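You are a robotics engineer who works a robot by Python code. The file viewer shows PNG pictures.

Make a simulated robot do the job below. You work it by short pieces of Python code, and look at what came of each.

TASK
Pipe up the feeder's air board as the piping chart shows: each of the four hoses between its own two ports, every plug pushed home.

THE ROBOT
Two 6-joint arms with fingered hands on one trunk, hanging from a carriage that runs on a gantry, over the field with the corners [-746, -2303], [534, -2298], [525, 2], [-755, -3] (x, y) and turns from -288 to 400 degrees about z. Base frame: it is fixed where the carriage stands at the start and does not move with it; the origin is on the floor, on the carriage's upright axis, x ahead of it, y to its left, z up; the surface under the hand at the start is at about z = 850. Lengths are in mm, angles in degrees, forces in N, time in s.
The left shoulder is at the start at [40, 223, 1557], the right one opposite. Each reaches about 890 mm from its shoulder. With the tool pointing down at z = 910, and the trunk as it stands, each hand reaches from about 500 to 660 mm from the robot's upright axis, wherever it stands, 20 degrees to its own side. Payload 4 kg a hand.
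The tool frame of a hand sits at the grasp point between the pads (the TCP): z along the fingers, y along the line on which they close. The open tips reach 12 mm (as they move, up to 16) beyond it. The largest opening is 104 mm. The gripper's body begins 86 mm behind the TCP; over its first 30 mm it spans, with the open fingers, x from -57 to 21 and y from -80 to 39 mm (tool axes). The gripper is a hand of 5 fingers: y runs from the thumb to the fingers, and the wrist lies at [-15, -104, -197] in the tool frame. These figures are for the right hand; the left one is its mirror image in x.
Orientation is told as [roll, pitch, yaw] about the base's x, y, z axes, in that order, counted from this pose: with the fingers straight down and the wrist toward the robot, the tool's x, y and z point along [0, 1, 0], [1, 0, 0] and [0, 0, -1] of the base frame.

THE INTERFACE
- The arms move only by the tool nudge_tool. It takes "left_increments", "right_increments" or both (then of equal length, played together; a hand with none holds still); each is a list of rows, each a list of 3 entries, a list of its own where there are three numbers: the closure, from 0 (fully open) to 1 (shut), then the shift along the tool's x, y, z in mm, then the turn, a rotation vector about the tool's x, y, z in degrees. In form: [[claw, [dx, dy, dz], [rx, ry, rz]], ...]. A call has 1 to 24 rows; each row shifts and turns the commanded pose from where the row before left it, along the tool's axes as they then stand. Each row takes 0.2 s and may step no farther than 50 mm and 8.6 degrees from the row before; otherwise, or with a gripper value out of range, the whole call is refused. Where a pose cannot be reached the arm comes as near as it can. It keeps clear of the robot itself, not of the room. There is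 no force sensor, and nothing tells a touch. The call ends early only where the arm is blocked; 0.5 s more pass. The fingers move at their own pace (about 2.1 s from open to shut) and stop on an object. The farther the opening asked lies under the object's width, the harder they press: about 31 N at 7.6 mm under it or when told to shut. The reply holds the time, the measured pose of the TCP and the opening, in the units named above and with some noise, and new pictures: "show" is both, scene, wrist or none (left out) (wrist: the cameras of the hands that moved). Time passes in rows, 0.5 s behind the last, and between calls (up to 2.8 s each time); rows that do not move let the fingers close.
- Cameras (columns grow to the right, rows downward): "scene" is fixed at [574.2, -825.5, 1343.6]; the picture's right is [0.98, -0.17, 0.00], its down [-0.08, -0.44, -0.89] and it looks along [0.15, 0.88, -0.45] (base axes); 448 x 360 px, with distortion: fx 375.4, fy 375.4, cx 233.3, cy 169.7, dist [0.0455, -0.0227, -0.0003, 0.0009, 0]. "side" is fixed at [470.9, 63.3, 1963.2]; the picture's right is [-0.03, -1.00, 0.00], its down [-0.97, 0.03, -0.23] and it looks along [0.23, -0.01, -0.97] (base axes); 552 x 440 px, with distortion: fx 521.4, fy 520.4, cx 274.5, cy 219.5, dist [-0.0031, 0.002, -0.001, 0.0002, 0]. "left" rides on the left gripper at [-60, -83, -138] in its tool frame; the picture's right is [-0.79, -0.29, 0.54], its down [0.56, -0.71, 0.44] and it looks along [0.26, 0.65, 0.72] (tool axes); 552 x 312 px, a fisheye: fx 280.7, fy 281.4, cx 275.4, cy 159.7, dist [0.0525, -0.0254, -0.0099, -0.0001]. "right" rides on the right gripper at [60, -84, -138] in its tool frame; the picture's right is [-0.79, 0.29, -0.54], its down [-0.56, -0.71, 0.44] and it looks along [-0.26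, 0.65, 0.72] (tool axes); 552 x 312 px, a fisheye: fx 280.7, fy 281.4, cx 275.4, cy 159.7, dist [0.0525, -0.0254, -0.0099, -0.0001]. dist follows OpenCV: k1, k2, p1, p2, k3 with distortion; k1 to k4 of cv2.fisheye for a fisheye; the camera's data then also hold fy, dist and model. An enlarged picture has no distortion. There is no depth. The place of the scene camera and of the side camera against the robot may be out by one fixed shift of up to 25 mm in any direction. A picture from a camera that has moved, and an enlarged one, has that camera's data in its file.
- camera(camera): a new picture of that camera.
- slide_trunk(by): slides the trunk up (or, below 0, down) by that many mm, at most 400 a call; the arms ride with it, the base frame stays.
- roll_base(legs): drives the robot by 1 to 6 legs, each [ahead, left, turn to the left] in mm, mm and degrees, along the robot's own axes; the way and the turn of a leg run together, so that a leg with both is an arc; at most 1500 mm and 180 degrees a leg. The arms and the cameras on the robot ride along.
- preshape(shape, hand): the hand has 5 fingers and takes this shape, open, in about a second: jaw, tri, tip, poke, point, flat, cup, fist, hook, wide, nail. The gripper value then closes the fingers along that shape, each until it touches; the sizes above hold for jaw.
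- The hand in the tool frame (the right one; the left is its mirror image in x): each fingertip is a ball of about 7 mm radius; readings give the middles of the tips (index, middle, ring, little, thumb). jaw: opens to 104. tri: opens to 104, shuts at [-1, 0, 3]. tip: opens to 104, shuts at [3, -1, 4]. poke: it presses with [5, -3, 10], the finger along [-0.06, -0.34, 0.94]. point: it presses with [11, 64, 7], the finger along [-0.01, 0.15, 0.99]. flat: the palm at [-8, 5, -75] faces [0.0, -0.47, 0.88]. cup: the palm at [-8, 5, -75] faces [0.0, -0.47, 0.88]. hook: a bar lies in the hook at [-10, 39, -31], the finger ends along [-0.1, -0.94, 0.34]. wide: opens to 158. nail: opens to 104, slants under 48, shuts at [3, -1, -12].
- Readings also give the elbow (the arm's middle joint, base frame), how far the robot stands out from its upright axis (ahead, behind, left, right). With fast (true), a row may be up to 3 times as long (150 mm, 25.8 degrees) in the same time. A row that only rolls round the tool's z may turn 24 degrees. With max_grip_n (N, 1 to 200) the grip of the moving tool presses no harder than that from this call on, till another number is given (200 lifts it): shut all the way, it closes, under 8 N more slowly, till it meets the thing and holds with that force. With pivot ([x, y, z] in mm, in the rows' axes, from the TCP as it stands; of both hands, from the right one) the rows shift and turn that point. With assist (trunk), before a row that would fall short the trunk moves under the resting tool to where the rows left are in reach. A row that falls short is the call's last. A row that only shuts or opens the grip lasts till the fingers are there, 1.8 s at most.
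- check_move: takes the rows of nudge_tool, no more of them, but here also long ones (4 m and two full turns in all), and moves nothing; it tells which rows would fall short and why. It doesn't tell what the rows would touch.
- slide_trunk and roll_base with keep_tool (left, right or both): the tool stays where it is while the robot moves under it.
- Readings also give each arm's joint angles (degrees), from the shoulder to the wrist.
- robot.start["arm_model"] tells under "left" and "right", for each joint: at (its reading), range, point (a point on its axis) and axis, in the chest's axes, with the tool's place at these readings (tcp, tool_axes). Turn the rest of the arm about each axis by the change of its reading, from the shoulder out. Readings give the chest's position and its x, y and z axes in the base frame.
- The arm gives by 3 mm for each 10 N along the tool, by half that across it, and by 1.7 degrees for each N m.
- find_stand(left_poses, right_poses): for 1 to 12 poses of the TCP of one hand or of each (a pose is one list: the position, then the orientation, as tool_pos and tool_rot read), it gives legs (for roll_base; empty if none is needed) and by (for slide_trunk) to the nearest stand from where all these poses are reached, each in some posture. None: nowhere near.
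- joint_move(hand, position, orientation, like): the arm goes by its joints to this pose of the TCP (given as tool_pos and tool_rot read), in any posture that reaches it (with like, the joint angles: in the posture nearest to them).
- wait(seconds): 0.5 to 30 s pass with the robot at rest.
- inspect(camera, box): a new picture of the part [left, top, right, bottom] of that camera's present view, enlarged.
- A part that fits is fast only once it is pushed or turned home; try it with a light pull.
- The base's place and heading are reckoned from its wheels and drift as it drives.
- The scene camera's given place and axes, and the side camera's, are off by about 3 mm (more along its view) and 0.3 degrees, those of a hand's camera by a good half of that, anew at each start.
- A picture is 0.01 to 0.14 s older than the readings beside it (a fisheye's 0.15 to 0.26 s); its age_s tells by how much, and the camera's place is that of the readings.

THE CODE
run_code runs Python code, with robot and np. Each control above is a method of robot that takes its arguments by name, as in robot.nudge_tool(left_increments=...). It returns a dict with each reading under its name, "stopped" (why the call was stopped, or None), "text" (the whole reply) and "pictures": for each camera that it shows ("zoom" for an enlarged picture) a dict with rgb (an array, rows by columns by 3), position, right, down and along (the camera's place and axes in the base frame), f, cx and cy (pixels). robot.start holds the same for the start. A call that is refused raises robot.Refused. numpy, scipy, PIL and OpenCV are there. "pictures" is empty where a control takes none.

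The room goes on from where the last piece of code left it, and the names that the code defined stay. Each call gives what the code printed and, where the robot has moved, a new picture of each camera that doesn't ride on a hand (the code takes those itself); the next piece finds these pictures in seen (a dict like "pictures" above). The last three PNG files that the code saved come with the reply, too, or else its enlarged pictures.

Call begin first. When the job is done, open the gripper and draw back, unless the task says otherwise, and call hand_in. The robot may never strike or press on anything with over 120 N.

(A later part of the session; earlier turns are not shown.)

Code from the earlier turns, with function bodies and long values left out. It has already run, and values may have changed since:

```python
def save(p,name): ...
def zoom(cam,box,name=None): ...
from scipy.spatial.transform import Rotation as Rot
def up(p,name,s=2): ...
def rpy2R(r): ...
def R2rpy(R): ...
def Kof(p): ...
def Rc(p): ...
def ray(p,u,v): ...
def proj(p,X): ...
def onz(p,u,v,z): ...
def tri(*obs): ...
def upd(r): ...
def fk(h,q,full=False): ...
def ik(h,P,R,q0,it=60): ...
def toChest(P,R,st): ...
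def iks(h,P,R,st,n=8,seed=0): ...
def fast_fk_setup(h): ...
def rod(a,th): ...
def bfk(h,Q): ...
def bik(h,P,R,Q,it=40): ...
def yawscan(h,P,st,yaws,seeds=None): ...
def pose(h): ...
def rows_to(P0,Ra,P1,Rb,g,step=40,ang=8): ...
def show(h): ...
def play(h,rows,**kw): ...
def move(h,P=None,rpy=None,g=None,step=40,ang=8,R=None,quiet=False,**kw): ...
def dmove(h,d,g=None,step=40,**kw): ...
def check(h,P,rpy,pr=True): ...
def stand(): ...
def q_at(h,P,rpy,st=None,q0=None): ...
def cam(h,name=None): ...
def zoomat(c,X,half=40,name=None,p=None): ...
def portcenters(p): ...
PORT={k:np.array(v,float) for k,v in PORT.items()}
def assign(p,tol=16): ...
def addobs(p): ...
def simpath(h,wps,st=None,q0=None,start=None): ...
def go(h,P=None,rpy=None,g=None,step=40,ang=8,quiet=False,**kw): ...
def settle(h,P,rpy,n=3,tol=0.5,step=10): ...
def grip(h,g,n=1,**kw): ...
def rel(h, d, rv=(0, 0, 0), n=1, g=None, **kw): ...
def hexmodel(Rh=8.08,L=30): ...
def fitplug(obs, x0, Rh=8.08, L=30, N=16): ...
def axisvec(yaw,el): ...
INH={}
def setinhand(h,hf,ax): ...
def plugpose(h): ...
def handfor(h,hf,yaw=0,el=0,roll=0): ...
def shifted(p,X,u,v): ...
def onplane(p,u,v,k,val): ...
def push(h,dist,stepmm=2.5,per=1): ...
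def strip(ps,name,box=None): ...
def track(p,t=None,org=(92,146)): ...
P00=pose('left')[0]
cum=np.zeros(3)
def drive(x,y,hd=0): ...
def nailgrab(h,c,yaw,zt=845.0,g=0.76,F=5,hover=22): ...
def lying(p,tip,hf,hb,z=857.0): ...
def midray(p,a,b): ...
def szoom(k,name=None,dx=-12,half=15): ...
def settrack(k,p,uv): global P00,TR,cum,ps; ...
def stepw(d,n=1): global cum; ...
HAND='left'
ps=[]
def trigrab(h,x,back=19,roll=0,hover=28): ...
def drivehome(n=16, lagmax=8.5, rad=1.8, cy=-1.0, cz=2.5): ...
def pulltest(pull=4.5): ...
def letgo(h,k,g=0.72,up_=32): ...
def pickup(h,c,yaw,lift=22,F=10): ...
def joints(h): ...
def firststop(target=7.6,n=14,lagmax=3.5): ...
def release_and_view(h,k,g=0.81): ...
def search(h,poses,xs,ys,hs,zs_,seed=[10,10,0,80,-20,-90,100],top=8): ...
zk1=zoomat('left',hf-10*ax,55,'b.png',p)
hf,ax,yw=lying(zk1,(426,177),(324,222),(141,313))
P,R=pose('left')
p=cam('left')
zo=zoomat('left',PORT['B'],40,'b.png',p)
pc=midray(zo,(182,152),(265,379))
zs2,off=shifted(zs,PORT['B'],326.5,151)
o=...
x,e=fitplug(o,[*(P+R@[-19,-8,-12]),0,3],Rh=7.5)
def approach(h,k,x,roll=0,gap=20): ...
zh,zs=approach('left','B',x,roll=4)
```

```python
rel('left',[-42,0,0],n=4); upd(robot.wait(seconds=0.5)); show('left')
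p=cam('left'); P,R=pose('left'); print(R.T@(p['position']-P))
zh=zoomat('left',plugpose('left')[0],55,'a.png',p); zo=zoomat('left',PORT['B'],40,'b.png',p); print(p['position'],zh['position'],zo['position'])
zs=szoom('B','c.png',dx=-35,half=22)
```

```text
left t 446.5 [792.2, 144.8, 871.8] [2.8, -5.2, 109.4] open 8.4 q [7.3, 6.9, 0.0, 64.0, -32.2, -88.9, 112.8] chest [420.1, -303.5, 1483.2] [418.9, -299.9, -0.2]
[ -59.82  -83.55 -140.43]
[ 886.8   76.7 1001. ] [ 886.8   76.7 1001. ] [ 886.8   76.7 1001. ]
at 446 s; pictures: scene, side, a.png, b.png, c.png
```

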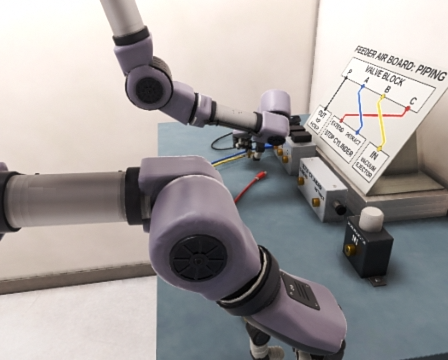

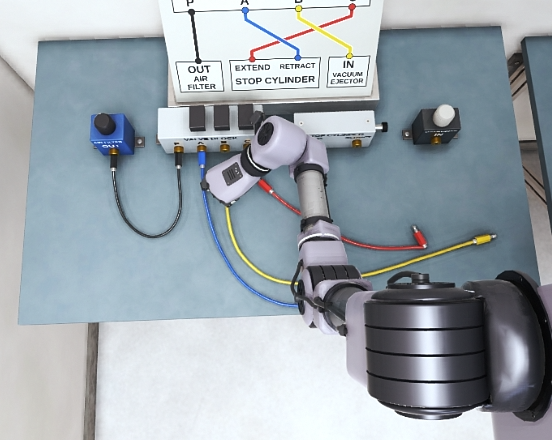

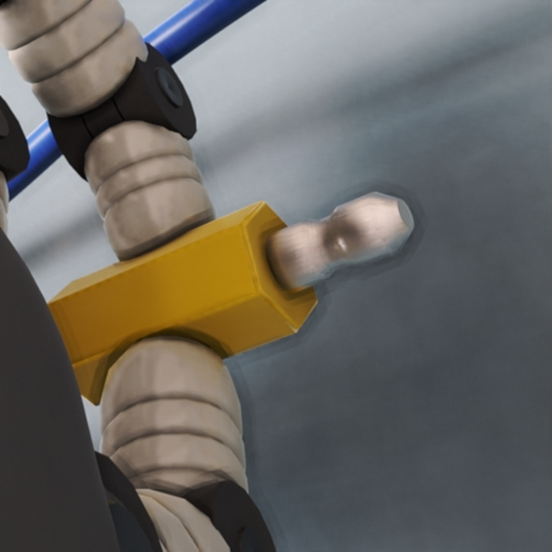

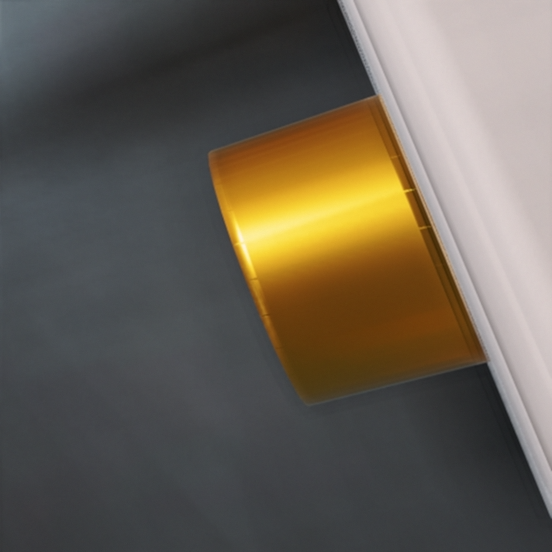

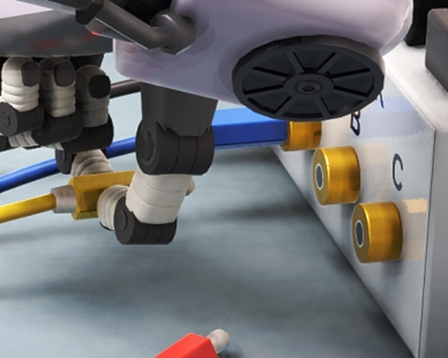

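```python
def align(h,k,x,gap=20,roll=0,turn=True):
    # x: plug fit and PORT[k], both in the frame of the same picture; moves by their difference, turning about the hex front
    P,R=pose(h); s=1 if h=='left' else -1
    Pc=np.array(LASTPIC['position'])-R@np.array([-60*s,-83.4,-138]); arm=x[:3]-Pc; INH[h]=(R.T@arm,R.T@axisvec(x[3],x[4])); print('in hand',INH[h])
    Q=Rot.from_euler('x',roll,degrees=True)*Rot.from_euler('ZY',[x[3],-x[4]],degrees=True).inv() if turn else Rot.identity()
    d=(PORT[k]-[gap,0,0]-Q.apply(arm))-Pc; print('shift',d,'turn',np.degrees(Q.as_rotvec()))
    rel(h,[0,d[1],d[2]],rv=np.degrees(Q.as_rotvec()),n=max(2,int(np.degrees(Q.magnitude())/3)+1)); rel(h,[d[0]-12,0,0],n=max(1,int(d[0]/10))); 
    zh=zoomat(h,plugpose(h)[0],55,'a.png'); P,R=pose(h); Pc=np.array(zh['position'])-R@np.array([-60*s,-83.4,-138]); print('hand cam: tip if unslipped',proj(zh,Pc+R@(INH[h][0]+16*INH[h][1])))
    rel(h,[12,0,0],n=3); show(h)
    zs=szoom(k,'b.png'); print('scene: port, tip, ferrule',proj(zs,[PORT[k],PORT[k]-[gap-16,0,0],PORT[k]-[gap+37,0,0]]))
    return zh,zs
LASTPIC=zh
pc=midray(zo,(208,154),(307,405)); PORT['B']=onz(zo,*pc,885.3); print(PORT['B'])
zs['position']=zs['position']-off
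zs2,off=shifted(zs,PORT['B'],319.5,177); print(off)
o=[(zh,'tip',406,214),(zh,'f',264,201),(zh,'f',245,223),(zh,'f',259,291),(zh,'f',295,333),(zh,'f',317,300),(zh,'b',72,278),(zh,'b',49,302),(zs2,'tip',195,186),(zs2,'fe',53,201)]
x,e=fitplug(o,[*plugpose('left')[0],0,0],Rh=7.5); print(x,e)
zh,zs=align('left','B',x)
```

```text
[874.75 143.45 885.3 ]
[-2.67 -2.68 -7.57]
[813.14 145.59 884.31   3.17   1.05  16.16] 0.326518250840126
in hand (array([-19.53,  -4.9 , -11.56]), array([-0.96, -0.28, -0.09]))
shift [41.4  -0.99  1.37] turn [-0.03  1.05 -3.17]
hand cam: tip if unslipped [387.42 207.92]
left t 449.4 [833.8, 143.9, 874.1] [3.4, -5.6, 106.1] open 8.6 q [14.5, 6.1, 0.0, 54.4, -34.4, -85.4, 111.0] chest [420.2, -303.6, 1483.2] [418.9, -299.9, -0.2]
scene: port, tip, ferrule [[280.79 175.57]
 [265.04 176.73]
 [ 54.74 192.09]]
at 449 s; pictures: scene, side, a.png, b.png
```

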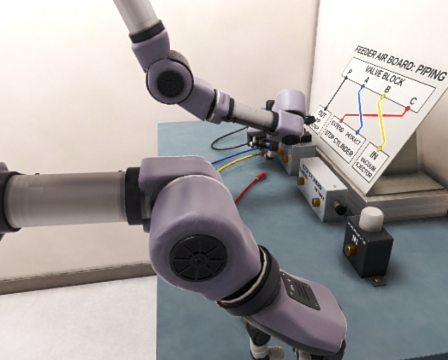

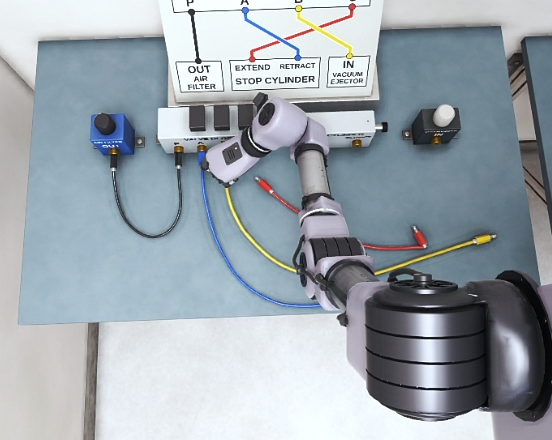

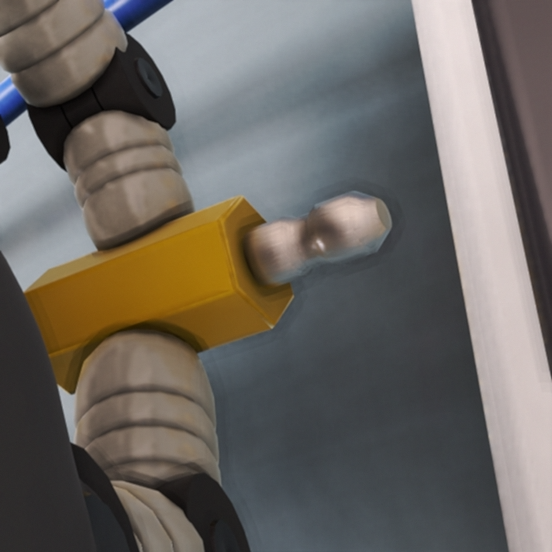

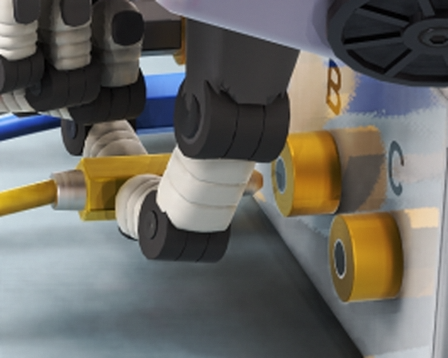

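```python
rel('left',[0.7,0.5,0.8]); zs=szoom('B'); settrack('B',zs,(55,188))
g=firststop(); strip(ps[-4:],'a.png',[0,130,448,240])
```

```text
cmd [3. 0. 0.] meas [3.1 1.4 1.2] gap 17.5 low -1.3 (10, -2, 0.97) [[-6.4, 8.7, -11.8], [10.6, -2.1, -59.5], [0.2, -12.8, -13.8]]
cmd [6. 0. 0.] meas [ 4.7 -0.6  0.4] gap 15.2 low -0.7 (19, 0, 0.98) [[-6.4, 8.7, -11.8], [10.6, -2.1, -59.5], [0.2, -12.8, -13.8]]
cmd [ 8.7  -0.19  0.  ] meas [ 6.2  1.2 -0.1] gap 12.4 low -1.2 (30, -3, 0.96) [[-6.4, 8.7, -11.8], [10.6, -2.1, -59.5], [0.2, -12.8, -13.8]]
cmd [10.2 -0.6  2.9] meas [7.7 1.2 2.7] gap 11.7 low -4.7 (33, -17, 0.89) [[-6.4, 8.7, -11.8], [10.6, -2.1, -59.5], [0.2, -12.8, -13.8]]
cmd [11.7  -1.6   1.18] meas [9.5 0.3 2.2] gap 10.9 low -2.1 (36, -7, 0.97) [[-6.4, 8.7, -11.8], [10.6, -2.1, -59.5], [0.2, -12.8, -13.8]]
cmd [13.5   0.32  0.38] meas [9.3 2.  0.7] gap 10.9 low -1.6 (36, -5, 0.96) [[-6.4, 8.7, -11.8], [10.6, -2.1, -59.5], [0.8, -12.9, -12.9]]
cmd [13.5   0.37  3.15] meas [9.4 2.  3.4] gap 10.4 low -4.1 (38, -15, 0.9) [[-6.4, 8.7, -11.8], [10.6, -2.1, -59.5], [0.8, -12.9, -12.9]]
cmd [13.5  -1.61  3.09] meas [10.  -0.3  4.8] gap 9.9 low -4.1 (40, -15, 0.92) [[-6.4, 8.7, -11.8], [10.6, -2.1, -59.5], [0.3, -13.2, -13.5]]
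cmd [14.   -1.17  0.88] meas [12.1 -0.3  0.7] gap 8.9 low -0.5 (44, -1, 0.97) [[-7.1, 9.3, -13.1], [10.6, -2.1, -59.5], [0.1, -13.7, -13.4]]
cmd [16.1   0.94  0.95] meas [14.   0.3  1.5] gap 7.4 low -1.4 (50, -5, 0.96) [[-7.1, 9.3, -13.1], [10.6, -2.1, -59.5], [0.1, -13.7, -13.4]]
at 455 s; pictures: scene, side, a.png
```

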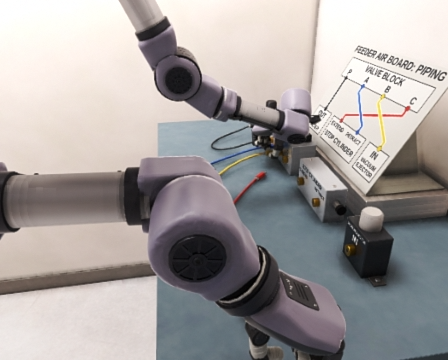

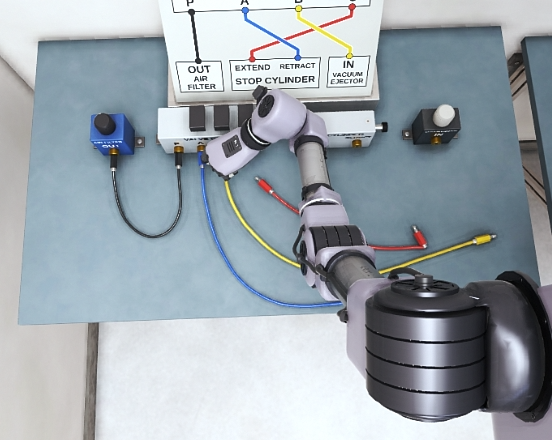

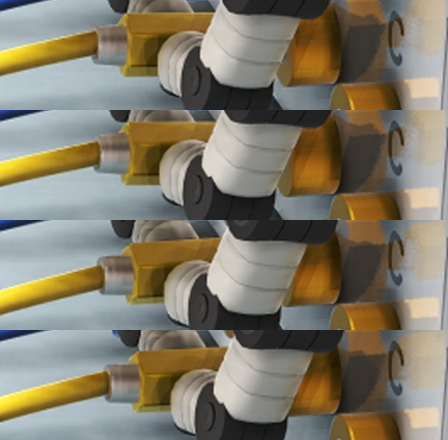

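```python
stepw([0.8,-0.8,-0.6])
zh,zs=release_and_view('left','B')
```

```text
cmd [16.9   0.14  0.35] meas [13.7 -0.2  0.5] gap 6.6 low -0.0 (53, 0, 0.96) [[-7.1, 9.3, -13.1], [10.6, -2.1, -59.5], [0.1, -13.7, -13.4]]
cmd [13.7   0.14  0.35] meas [14.7  0.7  1.2] gap 6.1 low -1.3 (55, -5, 0.94) [[-7.1, 9.3, -13.1], [10.6, -2.1, -59.5], [0.1, -13.7, -13.4]]
left opening 19.1 [[-7.6, 15.8, -11.5], [10.3, -3.9, -48.3], [26.5, -6.3, -56.0], [42.4, -10.2, -62.5], [0.0, -17.9, -13.1]]
left opening 27.8 [[-7.1, 20.9, 4.1], [10.0, 21.0, 3.5], [26.2, -6.7, -54.9], [42.4, -10.2, -62.5], [0.4, -21.7, 3.1]]
left t 464.9 [805.7, 145.6, 920.7] [0.0, -0.1, 89.7] open 27.6 q [-1.2, 10.5, 0.0, 84.5, -26.7, -84.2, 93.3] chest [420.1, -303.6, 1483.2] [418.9, -299.9, -0.2]
(56, 1, 0.43) [280.79 175.57]
at 465 s; pictures: scene, side, b.png, c.png
```

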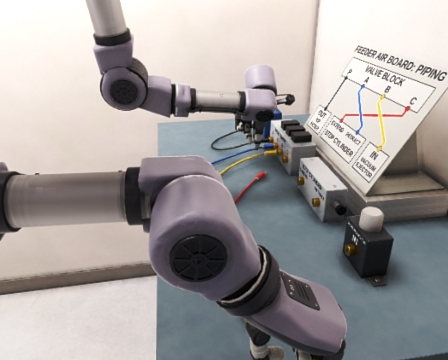

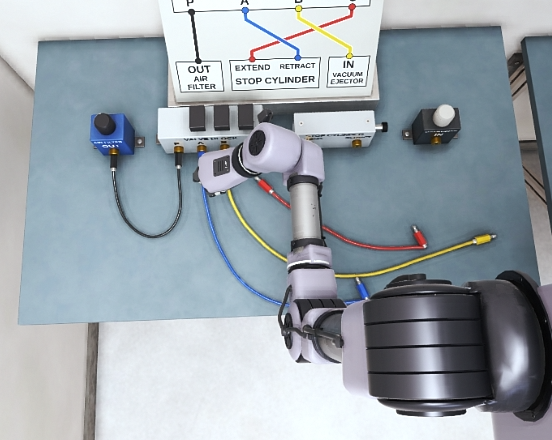

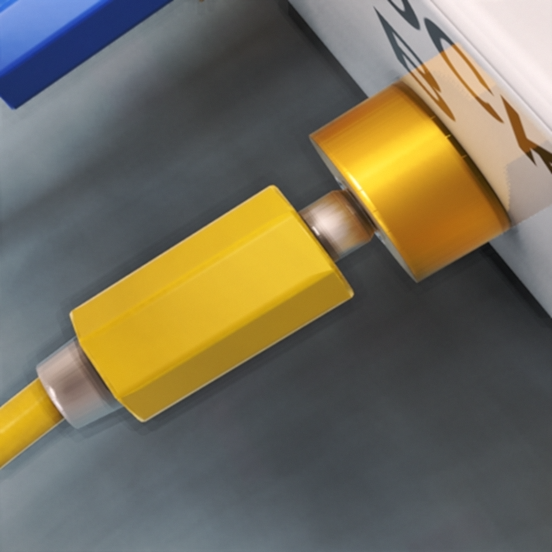

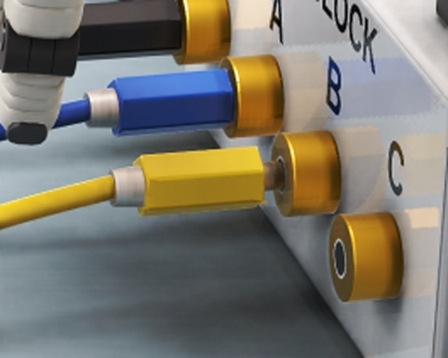

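```python
pc=midray(zh,(309,135),(418,282)); print('port',tri((zh,*pc),(zs,281,174.5)))
o=[(zh,'f',274,184),(zh,'f',294,209),(zh,'f',334,265),(zh,'f',354,295),(zh,'b',70,313),(zh,'b',77,338),(zh,'b',111,394),(zh,'b',142,422),(zs,'fe',113,187),(zs,'fc',263,177)]
x,e=fitplug(o,[*(PORT['B']-[7,0,0]),0,4],Rh=7.5); print(x,e)
P,R=pose('left'); print('pose diff',zh['position']-R@np.array([-60,-83.4,-138])-P)
trigrab('left',x,roll=0)
zh=zoomat('left',PORT['B']-[20,0,0],55,'b.png'); zs=szoom('B','c.png')
```

```text
port (array([874.69, 142.58, 885.95]), array([0.16, 0.16]))
[868.63 142.06 886.31   0.43   0.06  21.46] 0.40633788122361436
pose diff [0.44 0.65 0.75]
left t 467.7 [850.3, 143.1, 888.7] [0.2, 0.4, 90.4] open 27.6 q [7.6, 8.6, 0.0, 68.5, -28.8, -77.7, 96.1] chest [420.1, -303.6, 1483.2] [418.9, -299.9, -0.2]
aim [849.63 144.52 888.79]
left opening 8.3 [[-6.7, 9.8, 3.9], [10.0, 9.7, 3.6], [25.6, -6.7, -57.3], [41.6, -10.1, -63.2], [0.0, -14.0, 2.1]]
left opening 6.0 [[-6.0, 9.9, 4.4], [9.8, 10.4, 3.3], [27.9, -5.8, -64.1], [42.8, -7.3, -69.2], [0.7, -12.9, 2.4]]
at 470 s; pictures: scene, side, b.png, c.png
```

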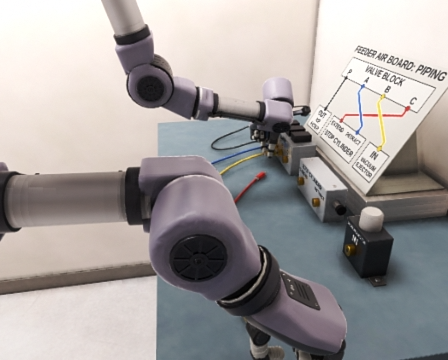

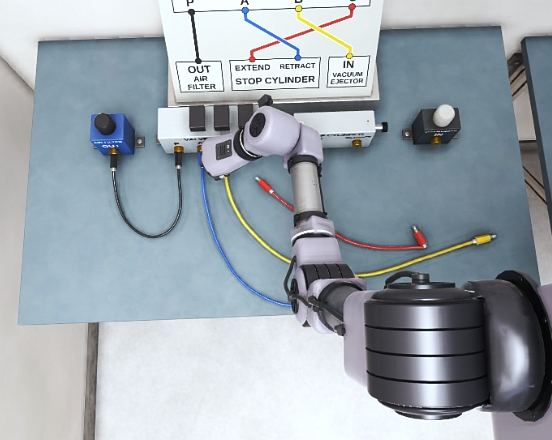

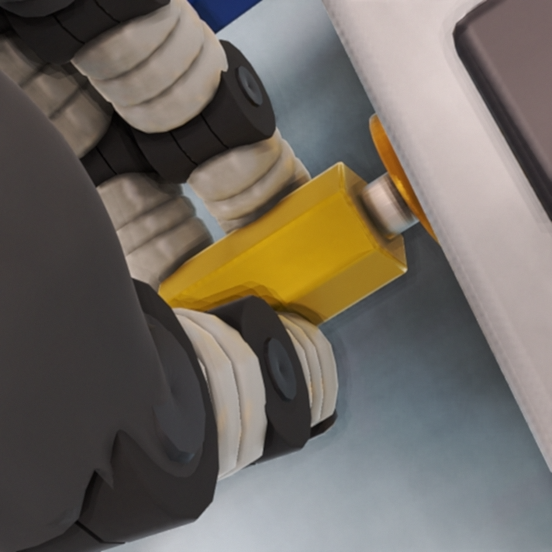

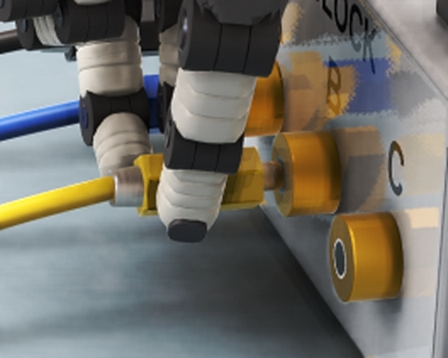

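```python
def drivehome(n=22,lagmax=9.0,rad=1.7,cy=-0.5,cz=2.8):
    lag=cum[0]-(pose(HAND)[0]-P00)[0]; done=0; gap=9; lags=[lag]
    for i in range(n):
        lag=np.mean(lags[-2:]) if len(lags)>4 else lags[-1]
        dx=float(np.clip(lagmax-lag,0,2.5 if len(lags)<=4 else 1.2)); f=min(1,(lag+dx)/lagmax); a=np.radians(72*i)
        tgt=np.array([cy*f+rad*f*np.cos(a),cz*f+rad*f*np.sin(a)])
        gap,dv,l=stepw([dx,tgt[0]-cum[1],tgt[1]-cum[2]]); lags.append(l)
        if f>0.9: cz+=float(np.clip(0.25*(dv-0.3+0.7*rad*np.sin(a)),-0.4,0.4))
        if gap<0.8: done+=1
        if done>=5: break
    return gap
settrack('B',zs,(114,188))
g=drivehome()
strip(ps[-4:],'a.png',[0,130,448,240])
```

```text
cmd [2.5  0.33 0.78] meas [-0.7  0.7 -0.5] gap 5.1 low -0.4 (0, -2, 0.96) [[-6.0, 9.9, 4.4], [9.8, 10.4, 3.3], [1.1, -13.9, 1.7]]
cmd [5.   0.02 2.8 ] meas [-0.3  1.   0.7] gap 5.4 low -1.5 (-1, -6, 0.97) [[-6.0, 9.9, 4.4], [9.8, 10.4, 3.3], [2.6, -13.4, 2.3]]
cmd [ 7.5  -1.63  3.29] meas [ 0.6 -0.2  0.3] gap 4.1 low -0.9 (4, -4, 0.97) [[-5.7, 8.4, 5.1], [9.8, 10.4, 3.3], [0.6, -13.0, 2.9]]
cmd [ 9.6  -1.88  1.8 ] meas [1.4 0.3 0.1] gap 3.4 low 0.7 (7, 2, 0.97) [[-5.7, 8.4, 5.1], [9.8, 10.4, 3.3], [0.6, -13.0, 2.9]]
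cmd [10.8   0.02  1.08] meas [ 2.3  1.1 -1.5] gap 3.4 low 1.2 (7, 4, 0.95) [[-5.7, 8.4, 5.1], [9.8, 10.4, 3.3], [0.6, -13.0, 2.9]]
cmd [11.45  1.2   2.66] meas [ 1.6 -0.1 -1.4] gap 3.4 low 0.2 (7, 0, 0.97) [[-6.3, 8.9, 4.3], [10.4, 10.4, 3.3], [0.6, -13.0, 2.9]]
cmd [11.45  0.03  4.25] meas [1.8 0.6 1.5] gap 2.9 low -1.0 (9, -5, 0.96) [[-6.3, 8.9, 4.3], [9.4, 9.2, 3.1], [0.6, -13.0, 2.9]]
cmd [11.45 -1.88  3.59] meas [1.9 0.2 1.2] gap 2.4 low -0.5 (11, -3, 0.96) [[-6.3, 8.9, 4.3], [9.4, 9.2, 3.1], [0.3, -13.1, 2.3]]
cmd [11.45 -1.88  1.56] meas [ 1.8  0.  -0.7] gap 2.1 low 1.0 (12, 3, 0.92) [[-6.3, 8.9, 4.3], [9.4, 9.2, 3.1], [0.3, -13.1, 2.3]]
cmd [11.45  0.03  0.96] meas [ 1.8  0.3 -0.9] gap 2.4 low 1.3 (11, 4, 0.95) [[-6.3, 8.9, 4.3], [9.4, 9.2, 3.1], [0.3, -13.1, 2.3]]
cmd [11.45  1.2   2.53] meas [ 2.4  0.7 -1.6] gap 2.4 low 0.5 (11, 1, 0.96) [[-6.3, 8.9, 4.3], [9.4, 9.2, 3.1], [1.3, -13.0, 3.1]]
cmd [11.45  0.03  4.2 ] meas [ 3.7  0.5 -0.2] gap 1.9 low -1.0 (13, -5, 0.96) [[-6.3, 8.9, 4.3], [9.4, 9.2, 3.1], [-0.2, -13.5, 2.3]]
cmd [12.05 -1.88  3.55] meas [3.5 0.1 0.6] gap 1.1 low -0.1 (16, -2, 0.97) [[-6.3, 8.9, 4.3], [9.4, 9.2, 3.1], [-0.2, -13.5, 2.3]]
cmd [12.9  -1.88  1.62] meas [ 3.4 -0.6 -1. ] gap 0.6 low 1.1 (18, 3, 0.95) [[-6.3, 8.9, 4.3], [9.4, 9.2, 3.1], [-0.2, -13.5, 2.3]]
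cmd [12.9   0.03  1.04] meas [ 4.6  1.  -1.2] gap -0.4 low 1.2 (22, 3, 0.95) [[-6.3, 8.9, 4.3], [9.4, 9.2, 3.1], [-0.2, -13.5, 2.3]]
cmd [13.   1.2  2.6] meas [ 5.4  0.1 -1.2] gap -1.1 low 0.5 (25, 0, 0.96) [[-6.3, 8.9, 4.3], [9.4, 9.2, 3.1], [-0.2, -13.5, 2.3]]
cmd [14.05  0.03  4.27] meas [5.8 0.1 0.7] gap -1.4 low -0.5 (26, -4, 0.96) [[-6.3, 8.9, 4.3], [9.4, 9.2, 3.1], [-0.2, -13.5, 2.3]]
cmd [15.13 -1.88  3.75] meas [ 5.9 -0.2  0.6] gap -1.6 low -0.4 (27, -4, 0.97) [[-6.3, 8.9, 4.3], [9.4, 9.2, 3.1], [-0.2, -13.5, 2.3]]
at 480 s; pictures: scene, side, a.png
```

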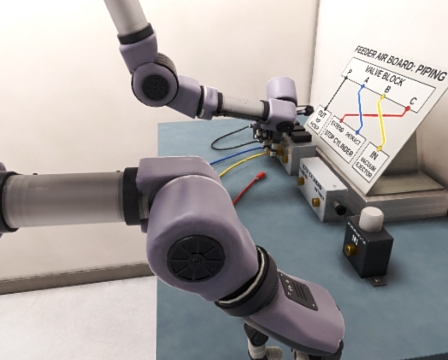

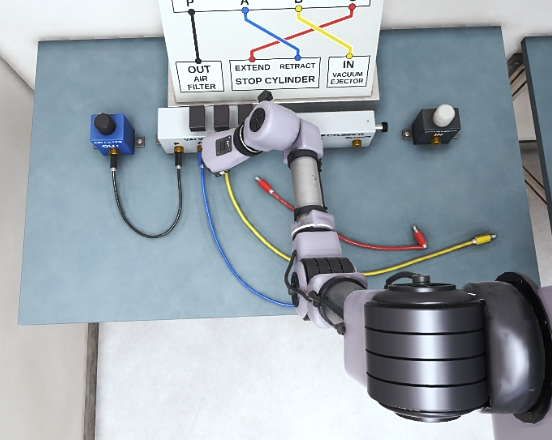

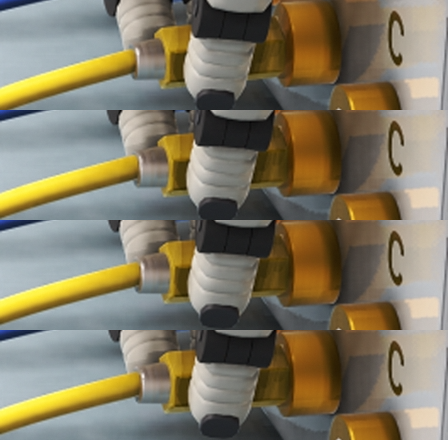

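```python
stepw([0,1.5,-1]); pulltest(); letgo('left','B',g=0.75)
```

```text
cmd [15.13 -0.38  2.75] meas [ 5.4  0.1 -0.7] gap -1.6 low 0.6 (27, 0, 0.97) [[-6.3, 8.9, 4.3], [9.4, 9.2, 3.1], [-0.2, -13.5, 2.3]]
cmd [ 4.4  0.1 -0.2] meas [ 5.   0.8 -0.2] gap -1.6 low 0.3 (27, -1, 0.97) [[-6.3, 8.9, 4.3], [9.4, 9.2, 3.1], [-0.9, -13.0, 2.6]]
cmd [ 0.5  0.1 -1.2] meas [ 3.5  0.5 -0.8] gap -1.6 low 0.3 (27, -1, 0.97) [[-6.3, 8.9, 4.3], [9.4, 9.2, 3.1], [-0.9, -13.0, 2.6]]
cmd [ 3.5  0.1 -0.2] meas [ 3.7  0.5 -0.8] gap -1.6 low 0.3 (27, -1, 0.97) [[-6.3, 8.9, 4.3], [9.4, 9.2, 3.1], [-0.9, -13.0, 2.6]]
left opening 27.2 [[-7.3, 21.2, 4.0], [10.1, 19.8, 2.8], [26.2, -8.6, -55.8], [42.3, -10.4, -61.7], [0.0, -20.6, 2.8]]
left t 486.2 [807.4, 144.0, 921.1] [-0.1, 0.4, 90.3] open 27.2 q [-0.8, 10.4, 0.0, 84.4, -26.4, -84.8, 93.5] chest [420.3, -302.4, 1484.2] [420.2, -303.9, -0.2]
(50, 5, 0.58)
at 486 s; pictures: scene, side, b.png, c.png
```

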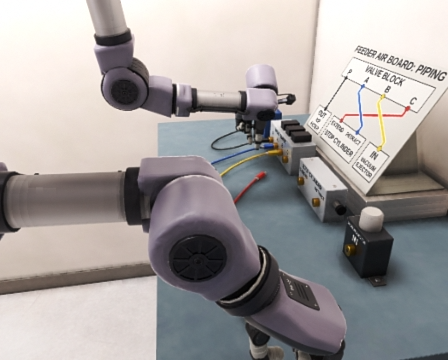

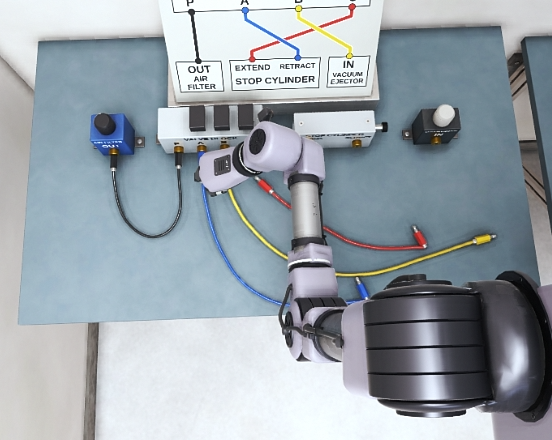

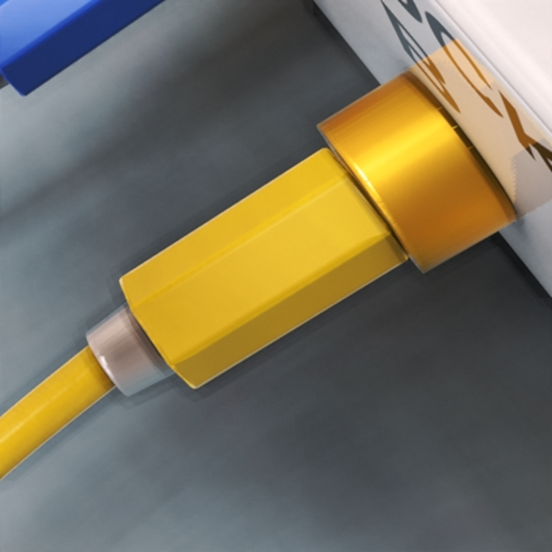

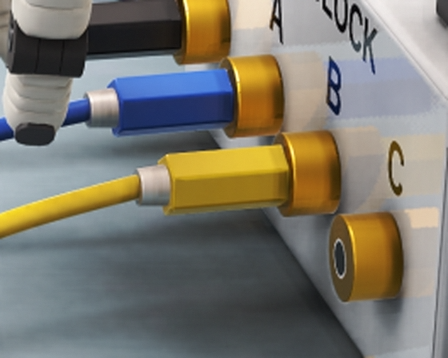

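```python
zq=zoom('side',[235,160,305,216],'a.png')
pk=np.array([800,65,845.])
search('left',[(pk,[0,0,140]),(pk+[0,0,45],[0,0,140]),([848,94,874],[0,-4,110]),([858,94,887],[0,0,90])],range(400,501,20),range(-450,-249,50),[0],[1400,1440,1483])
print(simpath('left',[([790,70,930],[0,0,110]),([785,55,890],[0,0,136]),(pk,[0,0,140])]))
```

```text
(480, -450, 0, 1483) 13.0 [[9, 17, 57, -9, -93, 135], [5, 19, 70, -7, -102, 134], [8, 17, 60, -22, -81, 112], [0, 21, 72, -17, -73, 95]]
(500, -450, 0, 1483) 12.2 [[5, 18, 62, -8, -94, 136], [1, 20, 74, -6, -103, 135], [4, 18, 65, -21, -82, 112], [-3, 22, 76, -16, -73, 96]]
(460, -450, 0, 1483) 11.7 [[13, 16, 51, -11, -91, 135], [9, 18, 65, -8, -101, 133], [12, 17, 55, -24, -80, 112], [4, 20, 68, -18, -72, 94]]
(440, -400, 0, 1483) 11.7 [[15, 11, 51, -15, -94, 137], [12, 12, 65, -14, -103, 135], [14, 11, 55, -28, -83, 113], [7, 14, 68, -24, -75, 95]]
(460, -400, 0, 1483) 10.5 [[11, 11, 57, -14, -95, 137], [8, 13, 70, -13, -105, 135], [10, 12, 60, -28, -84, 113], [3, 14, 72, -23, -76, 95]]
(420, -400, 0, 1483) 10.3 [[20, 10, 44, -16, -91, 137], [16, 12, 59, -15, -102, 135], [18, 11, 49, -29, -81, 114], [11, 13, 63, -25, -74, 95]]
(420, -350, 0, 1483) 10.3 [[18, 6, 49, -19, -95, 140], [14, 6, 63, -19, -105, 137], [16, 6, 53, -33, -85, 115], [9, 8, 66, -30, -77, 96]]
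(400, -450, 0, 1440) 10.1 [[23, 16, 45, -13, -94, 132], [20, 17, 59, -11, -104, 130], [22, 16, 49, -25, -83, 108], [14, 19, 63, -19, -76, 90]]
(True, [0, -1, 52, -35, -106, 98], [16, 6, 85, -22, -90, 143], 77)
at 486 s; pictures: a.png
```

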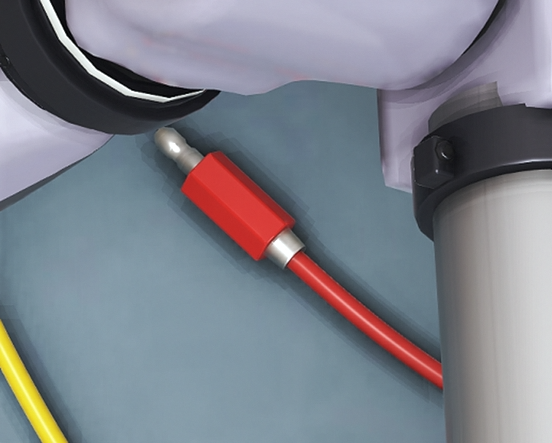

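```python
go('left',[785,80,935],[0,0,100],step=25)
upd(robot.preshape(shape='nail',hand='left')); grip('left',0.76,2)
go('left',[783,48,890],[0,0,134],step=20); upd(robot.wait(seconds=0.5))
p=cam('left','a.png'); zk1=zoomat('left',[805,68,857],55,'b.png',p)
```

```text
left t 487.2 [784.9, 80.3, 934.4] [-0.2, -0.3, 100.0] open 27.2 q [-2.0, 0.7, 0.0, 89.2, -36.0, -93.9, 100.0] chest [420.2, -302.2, 1484.2] [420.2, -303.9, -0.2]
left opening 24.1 [[-7.7, 18.0, -11.6], [10.2, -3.7, -47.6], [25.8, -6.3, -55.2], [42.3, -10.4, -61.7], [-0.8, -19.6, -13.5]]
left t 491.8 [782.7, 48.7, 890.5] [-0.1, -0.3, 134.2] open 24.0 q [8.5, -1.4, 0.0, 70.5, -27.8, -105.5, 133.9] chest [420.1, -302.3, 1484.2] [420.2, -303.8, -0.2]
at 492 s; pictures: scene, side, a.png, b.png
```

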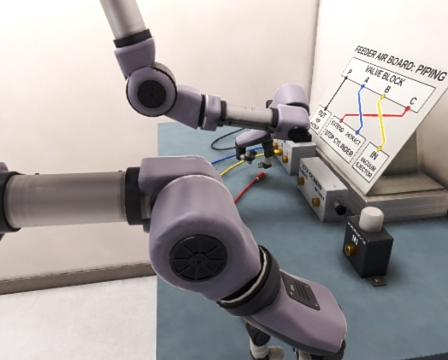

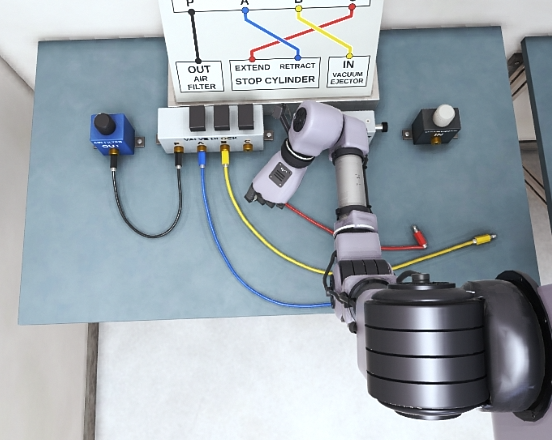

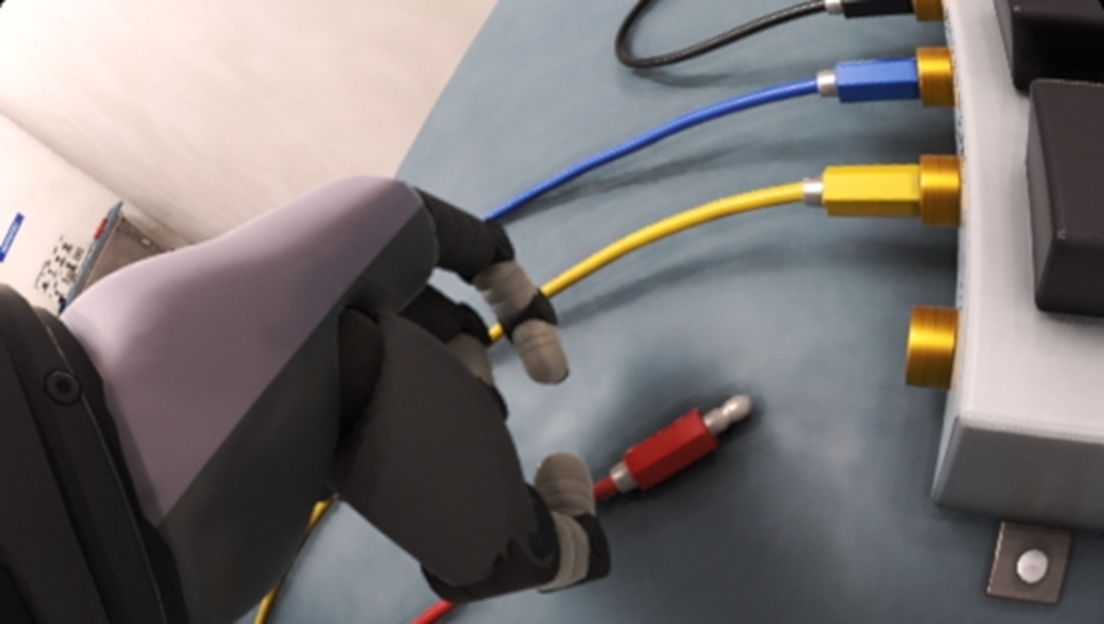

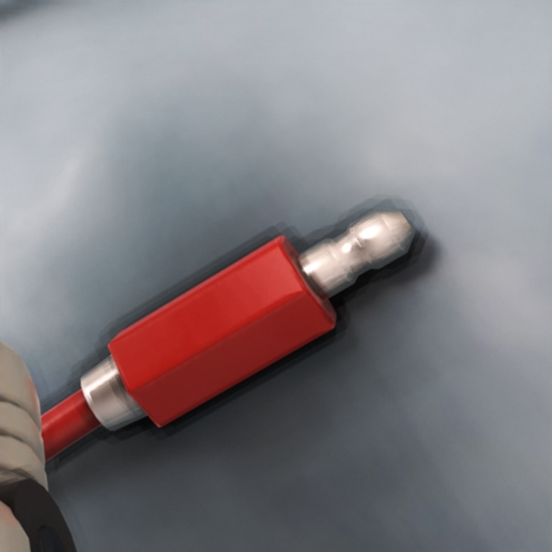

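```python
hf,ax,yw=lying(zk1,(409,224),(309,280),(133,385))
pickup('left',hf-17*ax,yw+90+8,lift=32,F=14)
go('left',[790,84,877],[0,-5,109],step=8,ang=4); upd(robot.wait(seconds=0.5))
P,R=pose('left'); p=cam('left'); PORT['C']=np.array([875,93,885.3])
zh=zoomat('left',P+R@[-19,-8,-12],55,'a.png',p); zo=zoomat('left',PORT['C'],40,'b.png',p); print(zh['position'],zo['position'])
zs=zoomat('scene',PORT['C']-[35,0,0],22,'c.png')
```

```text
tip [825.31  77.49 857.  ] hf [813.72  66.73 857.  ] hb [792.19  45.54 857.  ] yaw 44.0
left t 494.6 [800.5, 52.4, 846.2] [-0.1, 0.2, 141.8] open 24.2 q [16.2, 0.1, 0.0, 52.4, -21.8, -98.4, 144.6] chest [420.2, -302.3, 1484.2] [420.2, -303.9, -0.2]
left opening 11.4 [[-6.9, 9.5, -12.0], [9.4, -4.0, -54.8], [25.7, -6.9, -62.0], [41.7, -9.1, -67.8], [0.5, -15.4, -13.0]]
left opening 8.6 [[-6.9, 9.1, -13.5], [9.7, -2.1, -58.0], [27.2, -3.7, -65.0], [43.1, -8.3, -70.3], [0.7, -14.5, -13.5]]
left t 498.8 [799.6, 50.7, 879.9] [-0.1, 0.4, 141.7] open 8.5 q [13.8, 0.1, 0.0, 62.5, -22.4, -105.4, 141.7] chest [420.2, -302.4, 1484.2] [420.2, -303.9, -0.2]
[[-6.9, 9.1, -13.5], [10.4, -2.2, -59.5], [27.2, -3.7, -65.0], [43.1, -6.2, -71.2], [0.7, -14.5, -13.5]]
left t 501.7 [788.1, 85.3, 877.1] [0.1, -4.9, 109.4] open 8.5 q [4.1, -0.1, 0.0, 69.5, -39.0, -90.4, 115.4] chest [420.2, -302.4, 1484.2] [420.2, -303.9, -0.2]
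[ 878.3   15.3 1007.9] [ 878.3   15.3 1007.9]
at 502 s; pictures: scene, side, a.png, b.png, c.png
```

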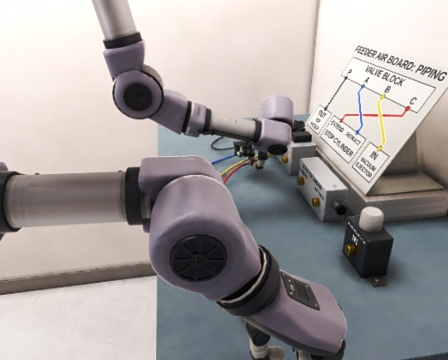

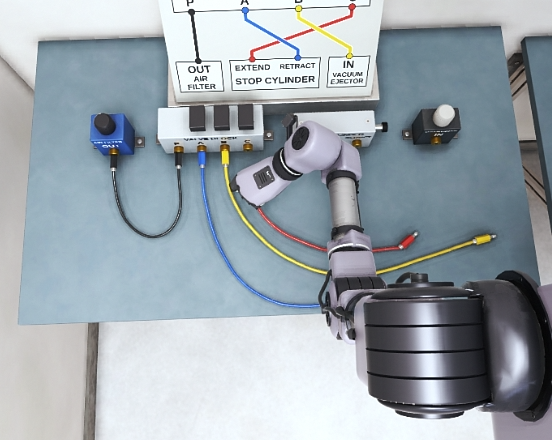

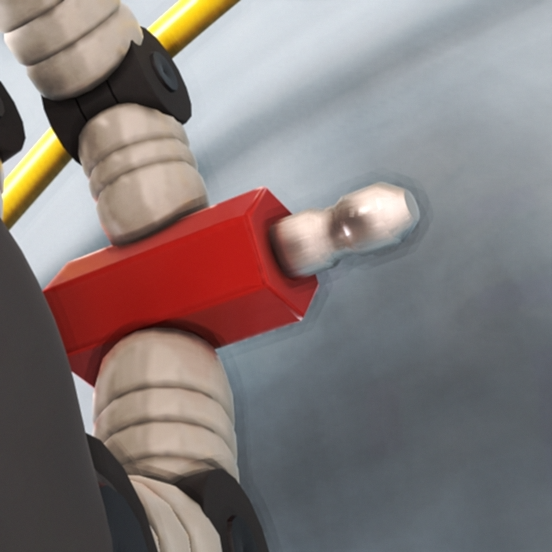

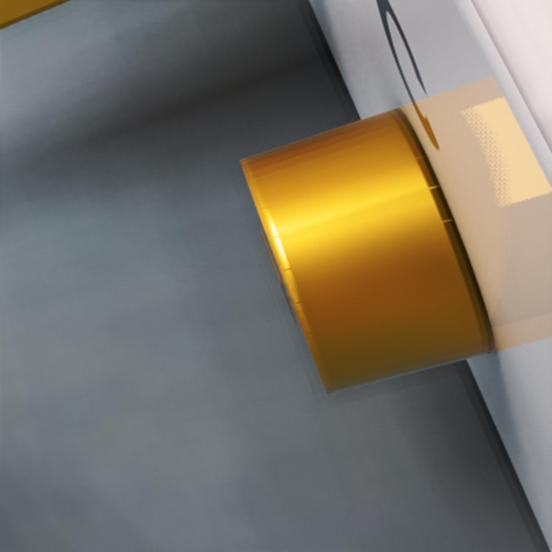

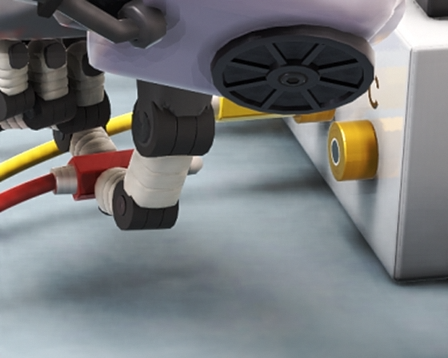

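```python
LASTPIC=zh
pc=midray(zo,(240,160),(329,392)); PORT['C']=onz(zo,*pc,885.3); print(PORT['C'])
zs2,off=shifted(zs,PORT['C'],335.5,152); print(off)
o=[(zh,'tip',412,205),(zh,'f',263,187),(zh,'f',247,217),(zh,'f',265,286),(zh,'f',302,319),(zh,'f',319,282),(zh,'b',72,262),(zh,'b',44,289),(zs2,'tip',203,163),(zs2,'fe',53,182)]
x,e=fitplug(o,[*(P+R@[-19,-8,-12]),0,0],Rh=7.5); print(x,e)
zh,zs=align('left','C',x)
```

```text
[877.12  93.04 885.3 ]
[-0.55 -3.61 -7.77]
[811.45  84.2  888.81   2.05   2.79  22.53] 0.2728767572277778
in hand (array([-20.05,  -6.7 , -11.82]), array([-0.95, -0.29, -0.08]))
shift [45.19  9.6  -2.45] turn [-0.05  2.79 -2.05]
hand cam: tip if unslipped [391.12 214.28]
left t 506.3 [833.4, 95.4, 873.6] [2.6, -5.7, 107.0] open 7.6 q [13.6, 0.9, 0.0, 56.2, -38.7, -87.9, 113.9] chest [420.2, -302.4, 1484.2] [420.2, -303.9, -0.2]
scene: port, tip, ferrule [[279.88 175.5 ]
 [263.52 176.74]
 [ 44.95 193.39]]
at 507 s; pictures: scene, side, a.png, b.png
```

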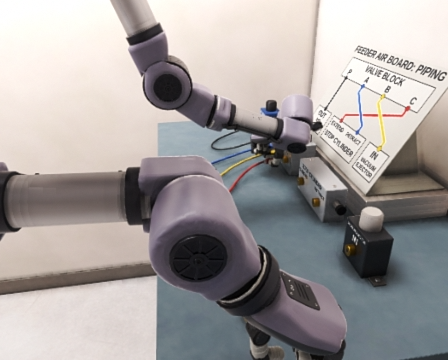

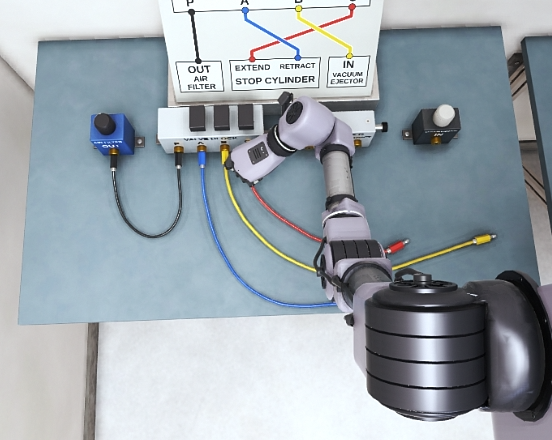

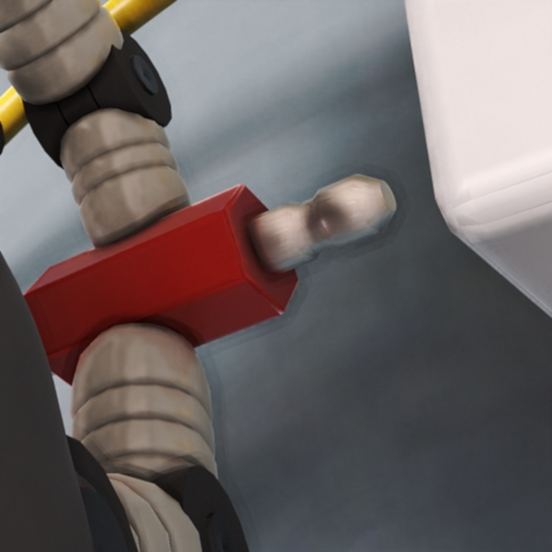

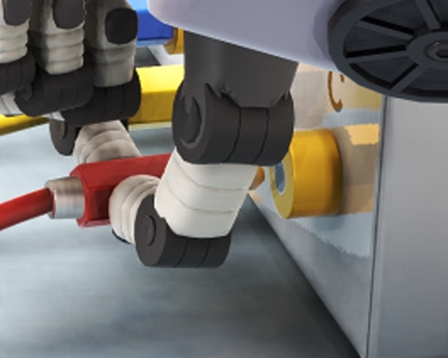

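```python
rel('left',[0,0,0.3],rv=[0,0,-4.3],n=2); show('left')
zh2=zoomat('left',plugpose('left')[0],55,'a.png'); P,R=pose('left'); Pc=np.array(zh2['position'])-R@np.array([-60,-83.4,-138]); print(proj(zh2,Pc+R@(INH['left'][0]+16*INH['left'][1])))
zs=szoom('C','b.png')
```

```text
left t 508.8 [833.3, 95.9, 874.1] [2.7, -5.6, 102.8] open 7.6 q [11.9, 0.9, 0.0, 58.6, -40.0, -85.8, 110.7] chest [420.3, -302.4, 1484.2] [420.2, -303.9, -0.2]
[403.26 228.46]
at 509 s; pictures: scene, side, a.png, b.png
```

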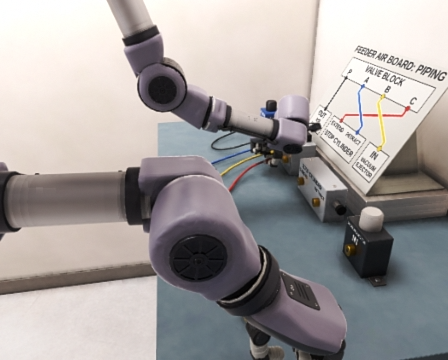

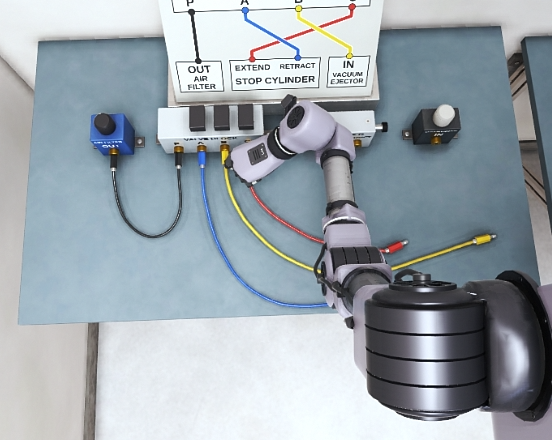

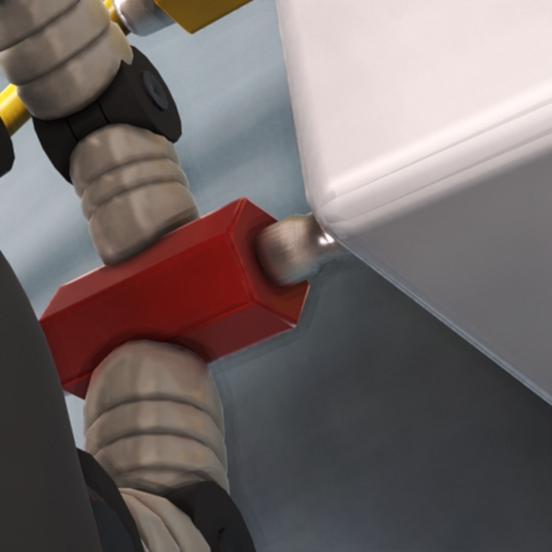

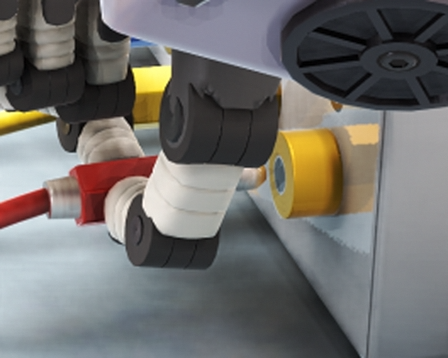

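```python
settrack('C',zs,(46,200))
g=firststop(target=7.3); strip(ps[-4:],'a.png',[0,130,448,240])
if g<7.6:
    zh,zs=release_and_view('left','C')
```

```text
cmd [3. 0. 0.] meas [ 3.8 -1.8 -0.7] gap 16.6 low 1.9 (13, 0, 0.99) [[-5.9, 9.5, -11.3], [10.4, -2.2, -59.5], [-0.3, -12.6, -12.8]]
cmd [6. 0. 0.] meas [ 7.3 -0.5 -1.4] gap 13.5 low 2.1 (26, 0, 0.99) [[-5.9, 9.5, -11.3], [10.4, -2.2, -59.5], [-0.3, -12.6, -12.8]]
cmd [9. 0. 0.] meas [ 6.9 -0.3 -1.7] gap 12.0 low 2.4 (32, 1, 0.99) [[-5.9, 9.5, -11.3], [10.4, -2.2, -59.5], [-0.3, -12.6, -12.8]]
cmd [10.9  -0.54  2.75] meas [ 8.8 -1.8  0.5] gap 11.1 low -0.6 (36, -12, 0.97) [[-5.9, 9.5, -11.3], [10.4, -2.2, -59.5], [-0.3, -12.6, -12.8]]
cmd [12.8  -1.54  1.02] meas [10.  -1.9 -0.5] gap 10.4 low 1.1 (39, -5, 0.97) [[-5.9, 9.5, -11.3], [10.4, -2.2, -59.5], [-0.3, -12.6, -12.8]]
cmd [14.    0.23  0.61] meas [12.8 -0.6 -0.2] gap 8.7 low 1.3 (46, -5, 0.98) [[-5.9, 9.5, -11.3], [10.4, -2.2, -59.5], [-0.3, -12.6, -12.8]]
cmd [16.8   0.47 -0.  ] meas [14.  -0.7 -1.2] gap 7.0 low 1.6 (53, -4, 0.99) [[-5.9, 9.5, -11.3], [10.4, -2.2, -59.5], [-0.3, -12.6, -12.8]]
cmd [14.    0.47 -0.  ] meas [14.9 -1.6 -1.1] gap 7.0 low 0.9 (53, -7, 0.97) [[-5.9, 9.5, -11.3], [10.4, -2.2, -59.5], [-0.3, -12.6, -12.8]]
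left opening 20.1 [[-6.9, 15.5, -12.3], [9.6, -4.3, -48.8], [26.4, -6.4, -55.9], [42.0, -10.0, -61.6], [0.2, -18.3, -12.9]]
left opening 27.9 [[-6.6, 20.0, 3.7], [10.6, 20.2, 4.2], [26.1, -6.8, -55.1], [42.0, -10.0, -61.6], [0.2, -21.4, 2.5]]
left t 522.0 [811.0, 95.7, 917.4] [0.3, -0.2, 89.9] open 28.5 q [-0.4, 3.2, 0.0, 84.3, -34.2, -85.3, 93.5] chest [418.1, -303.1, 1484.4] [420.2, -303.9, -0.2]
(55, -5, 0.82) [279.88 175.5 ]
at 522 s; pictures: scene, side, a.png, b.png, c.png
```

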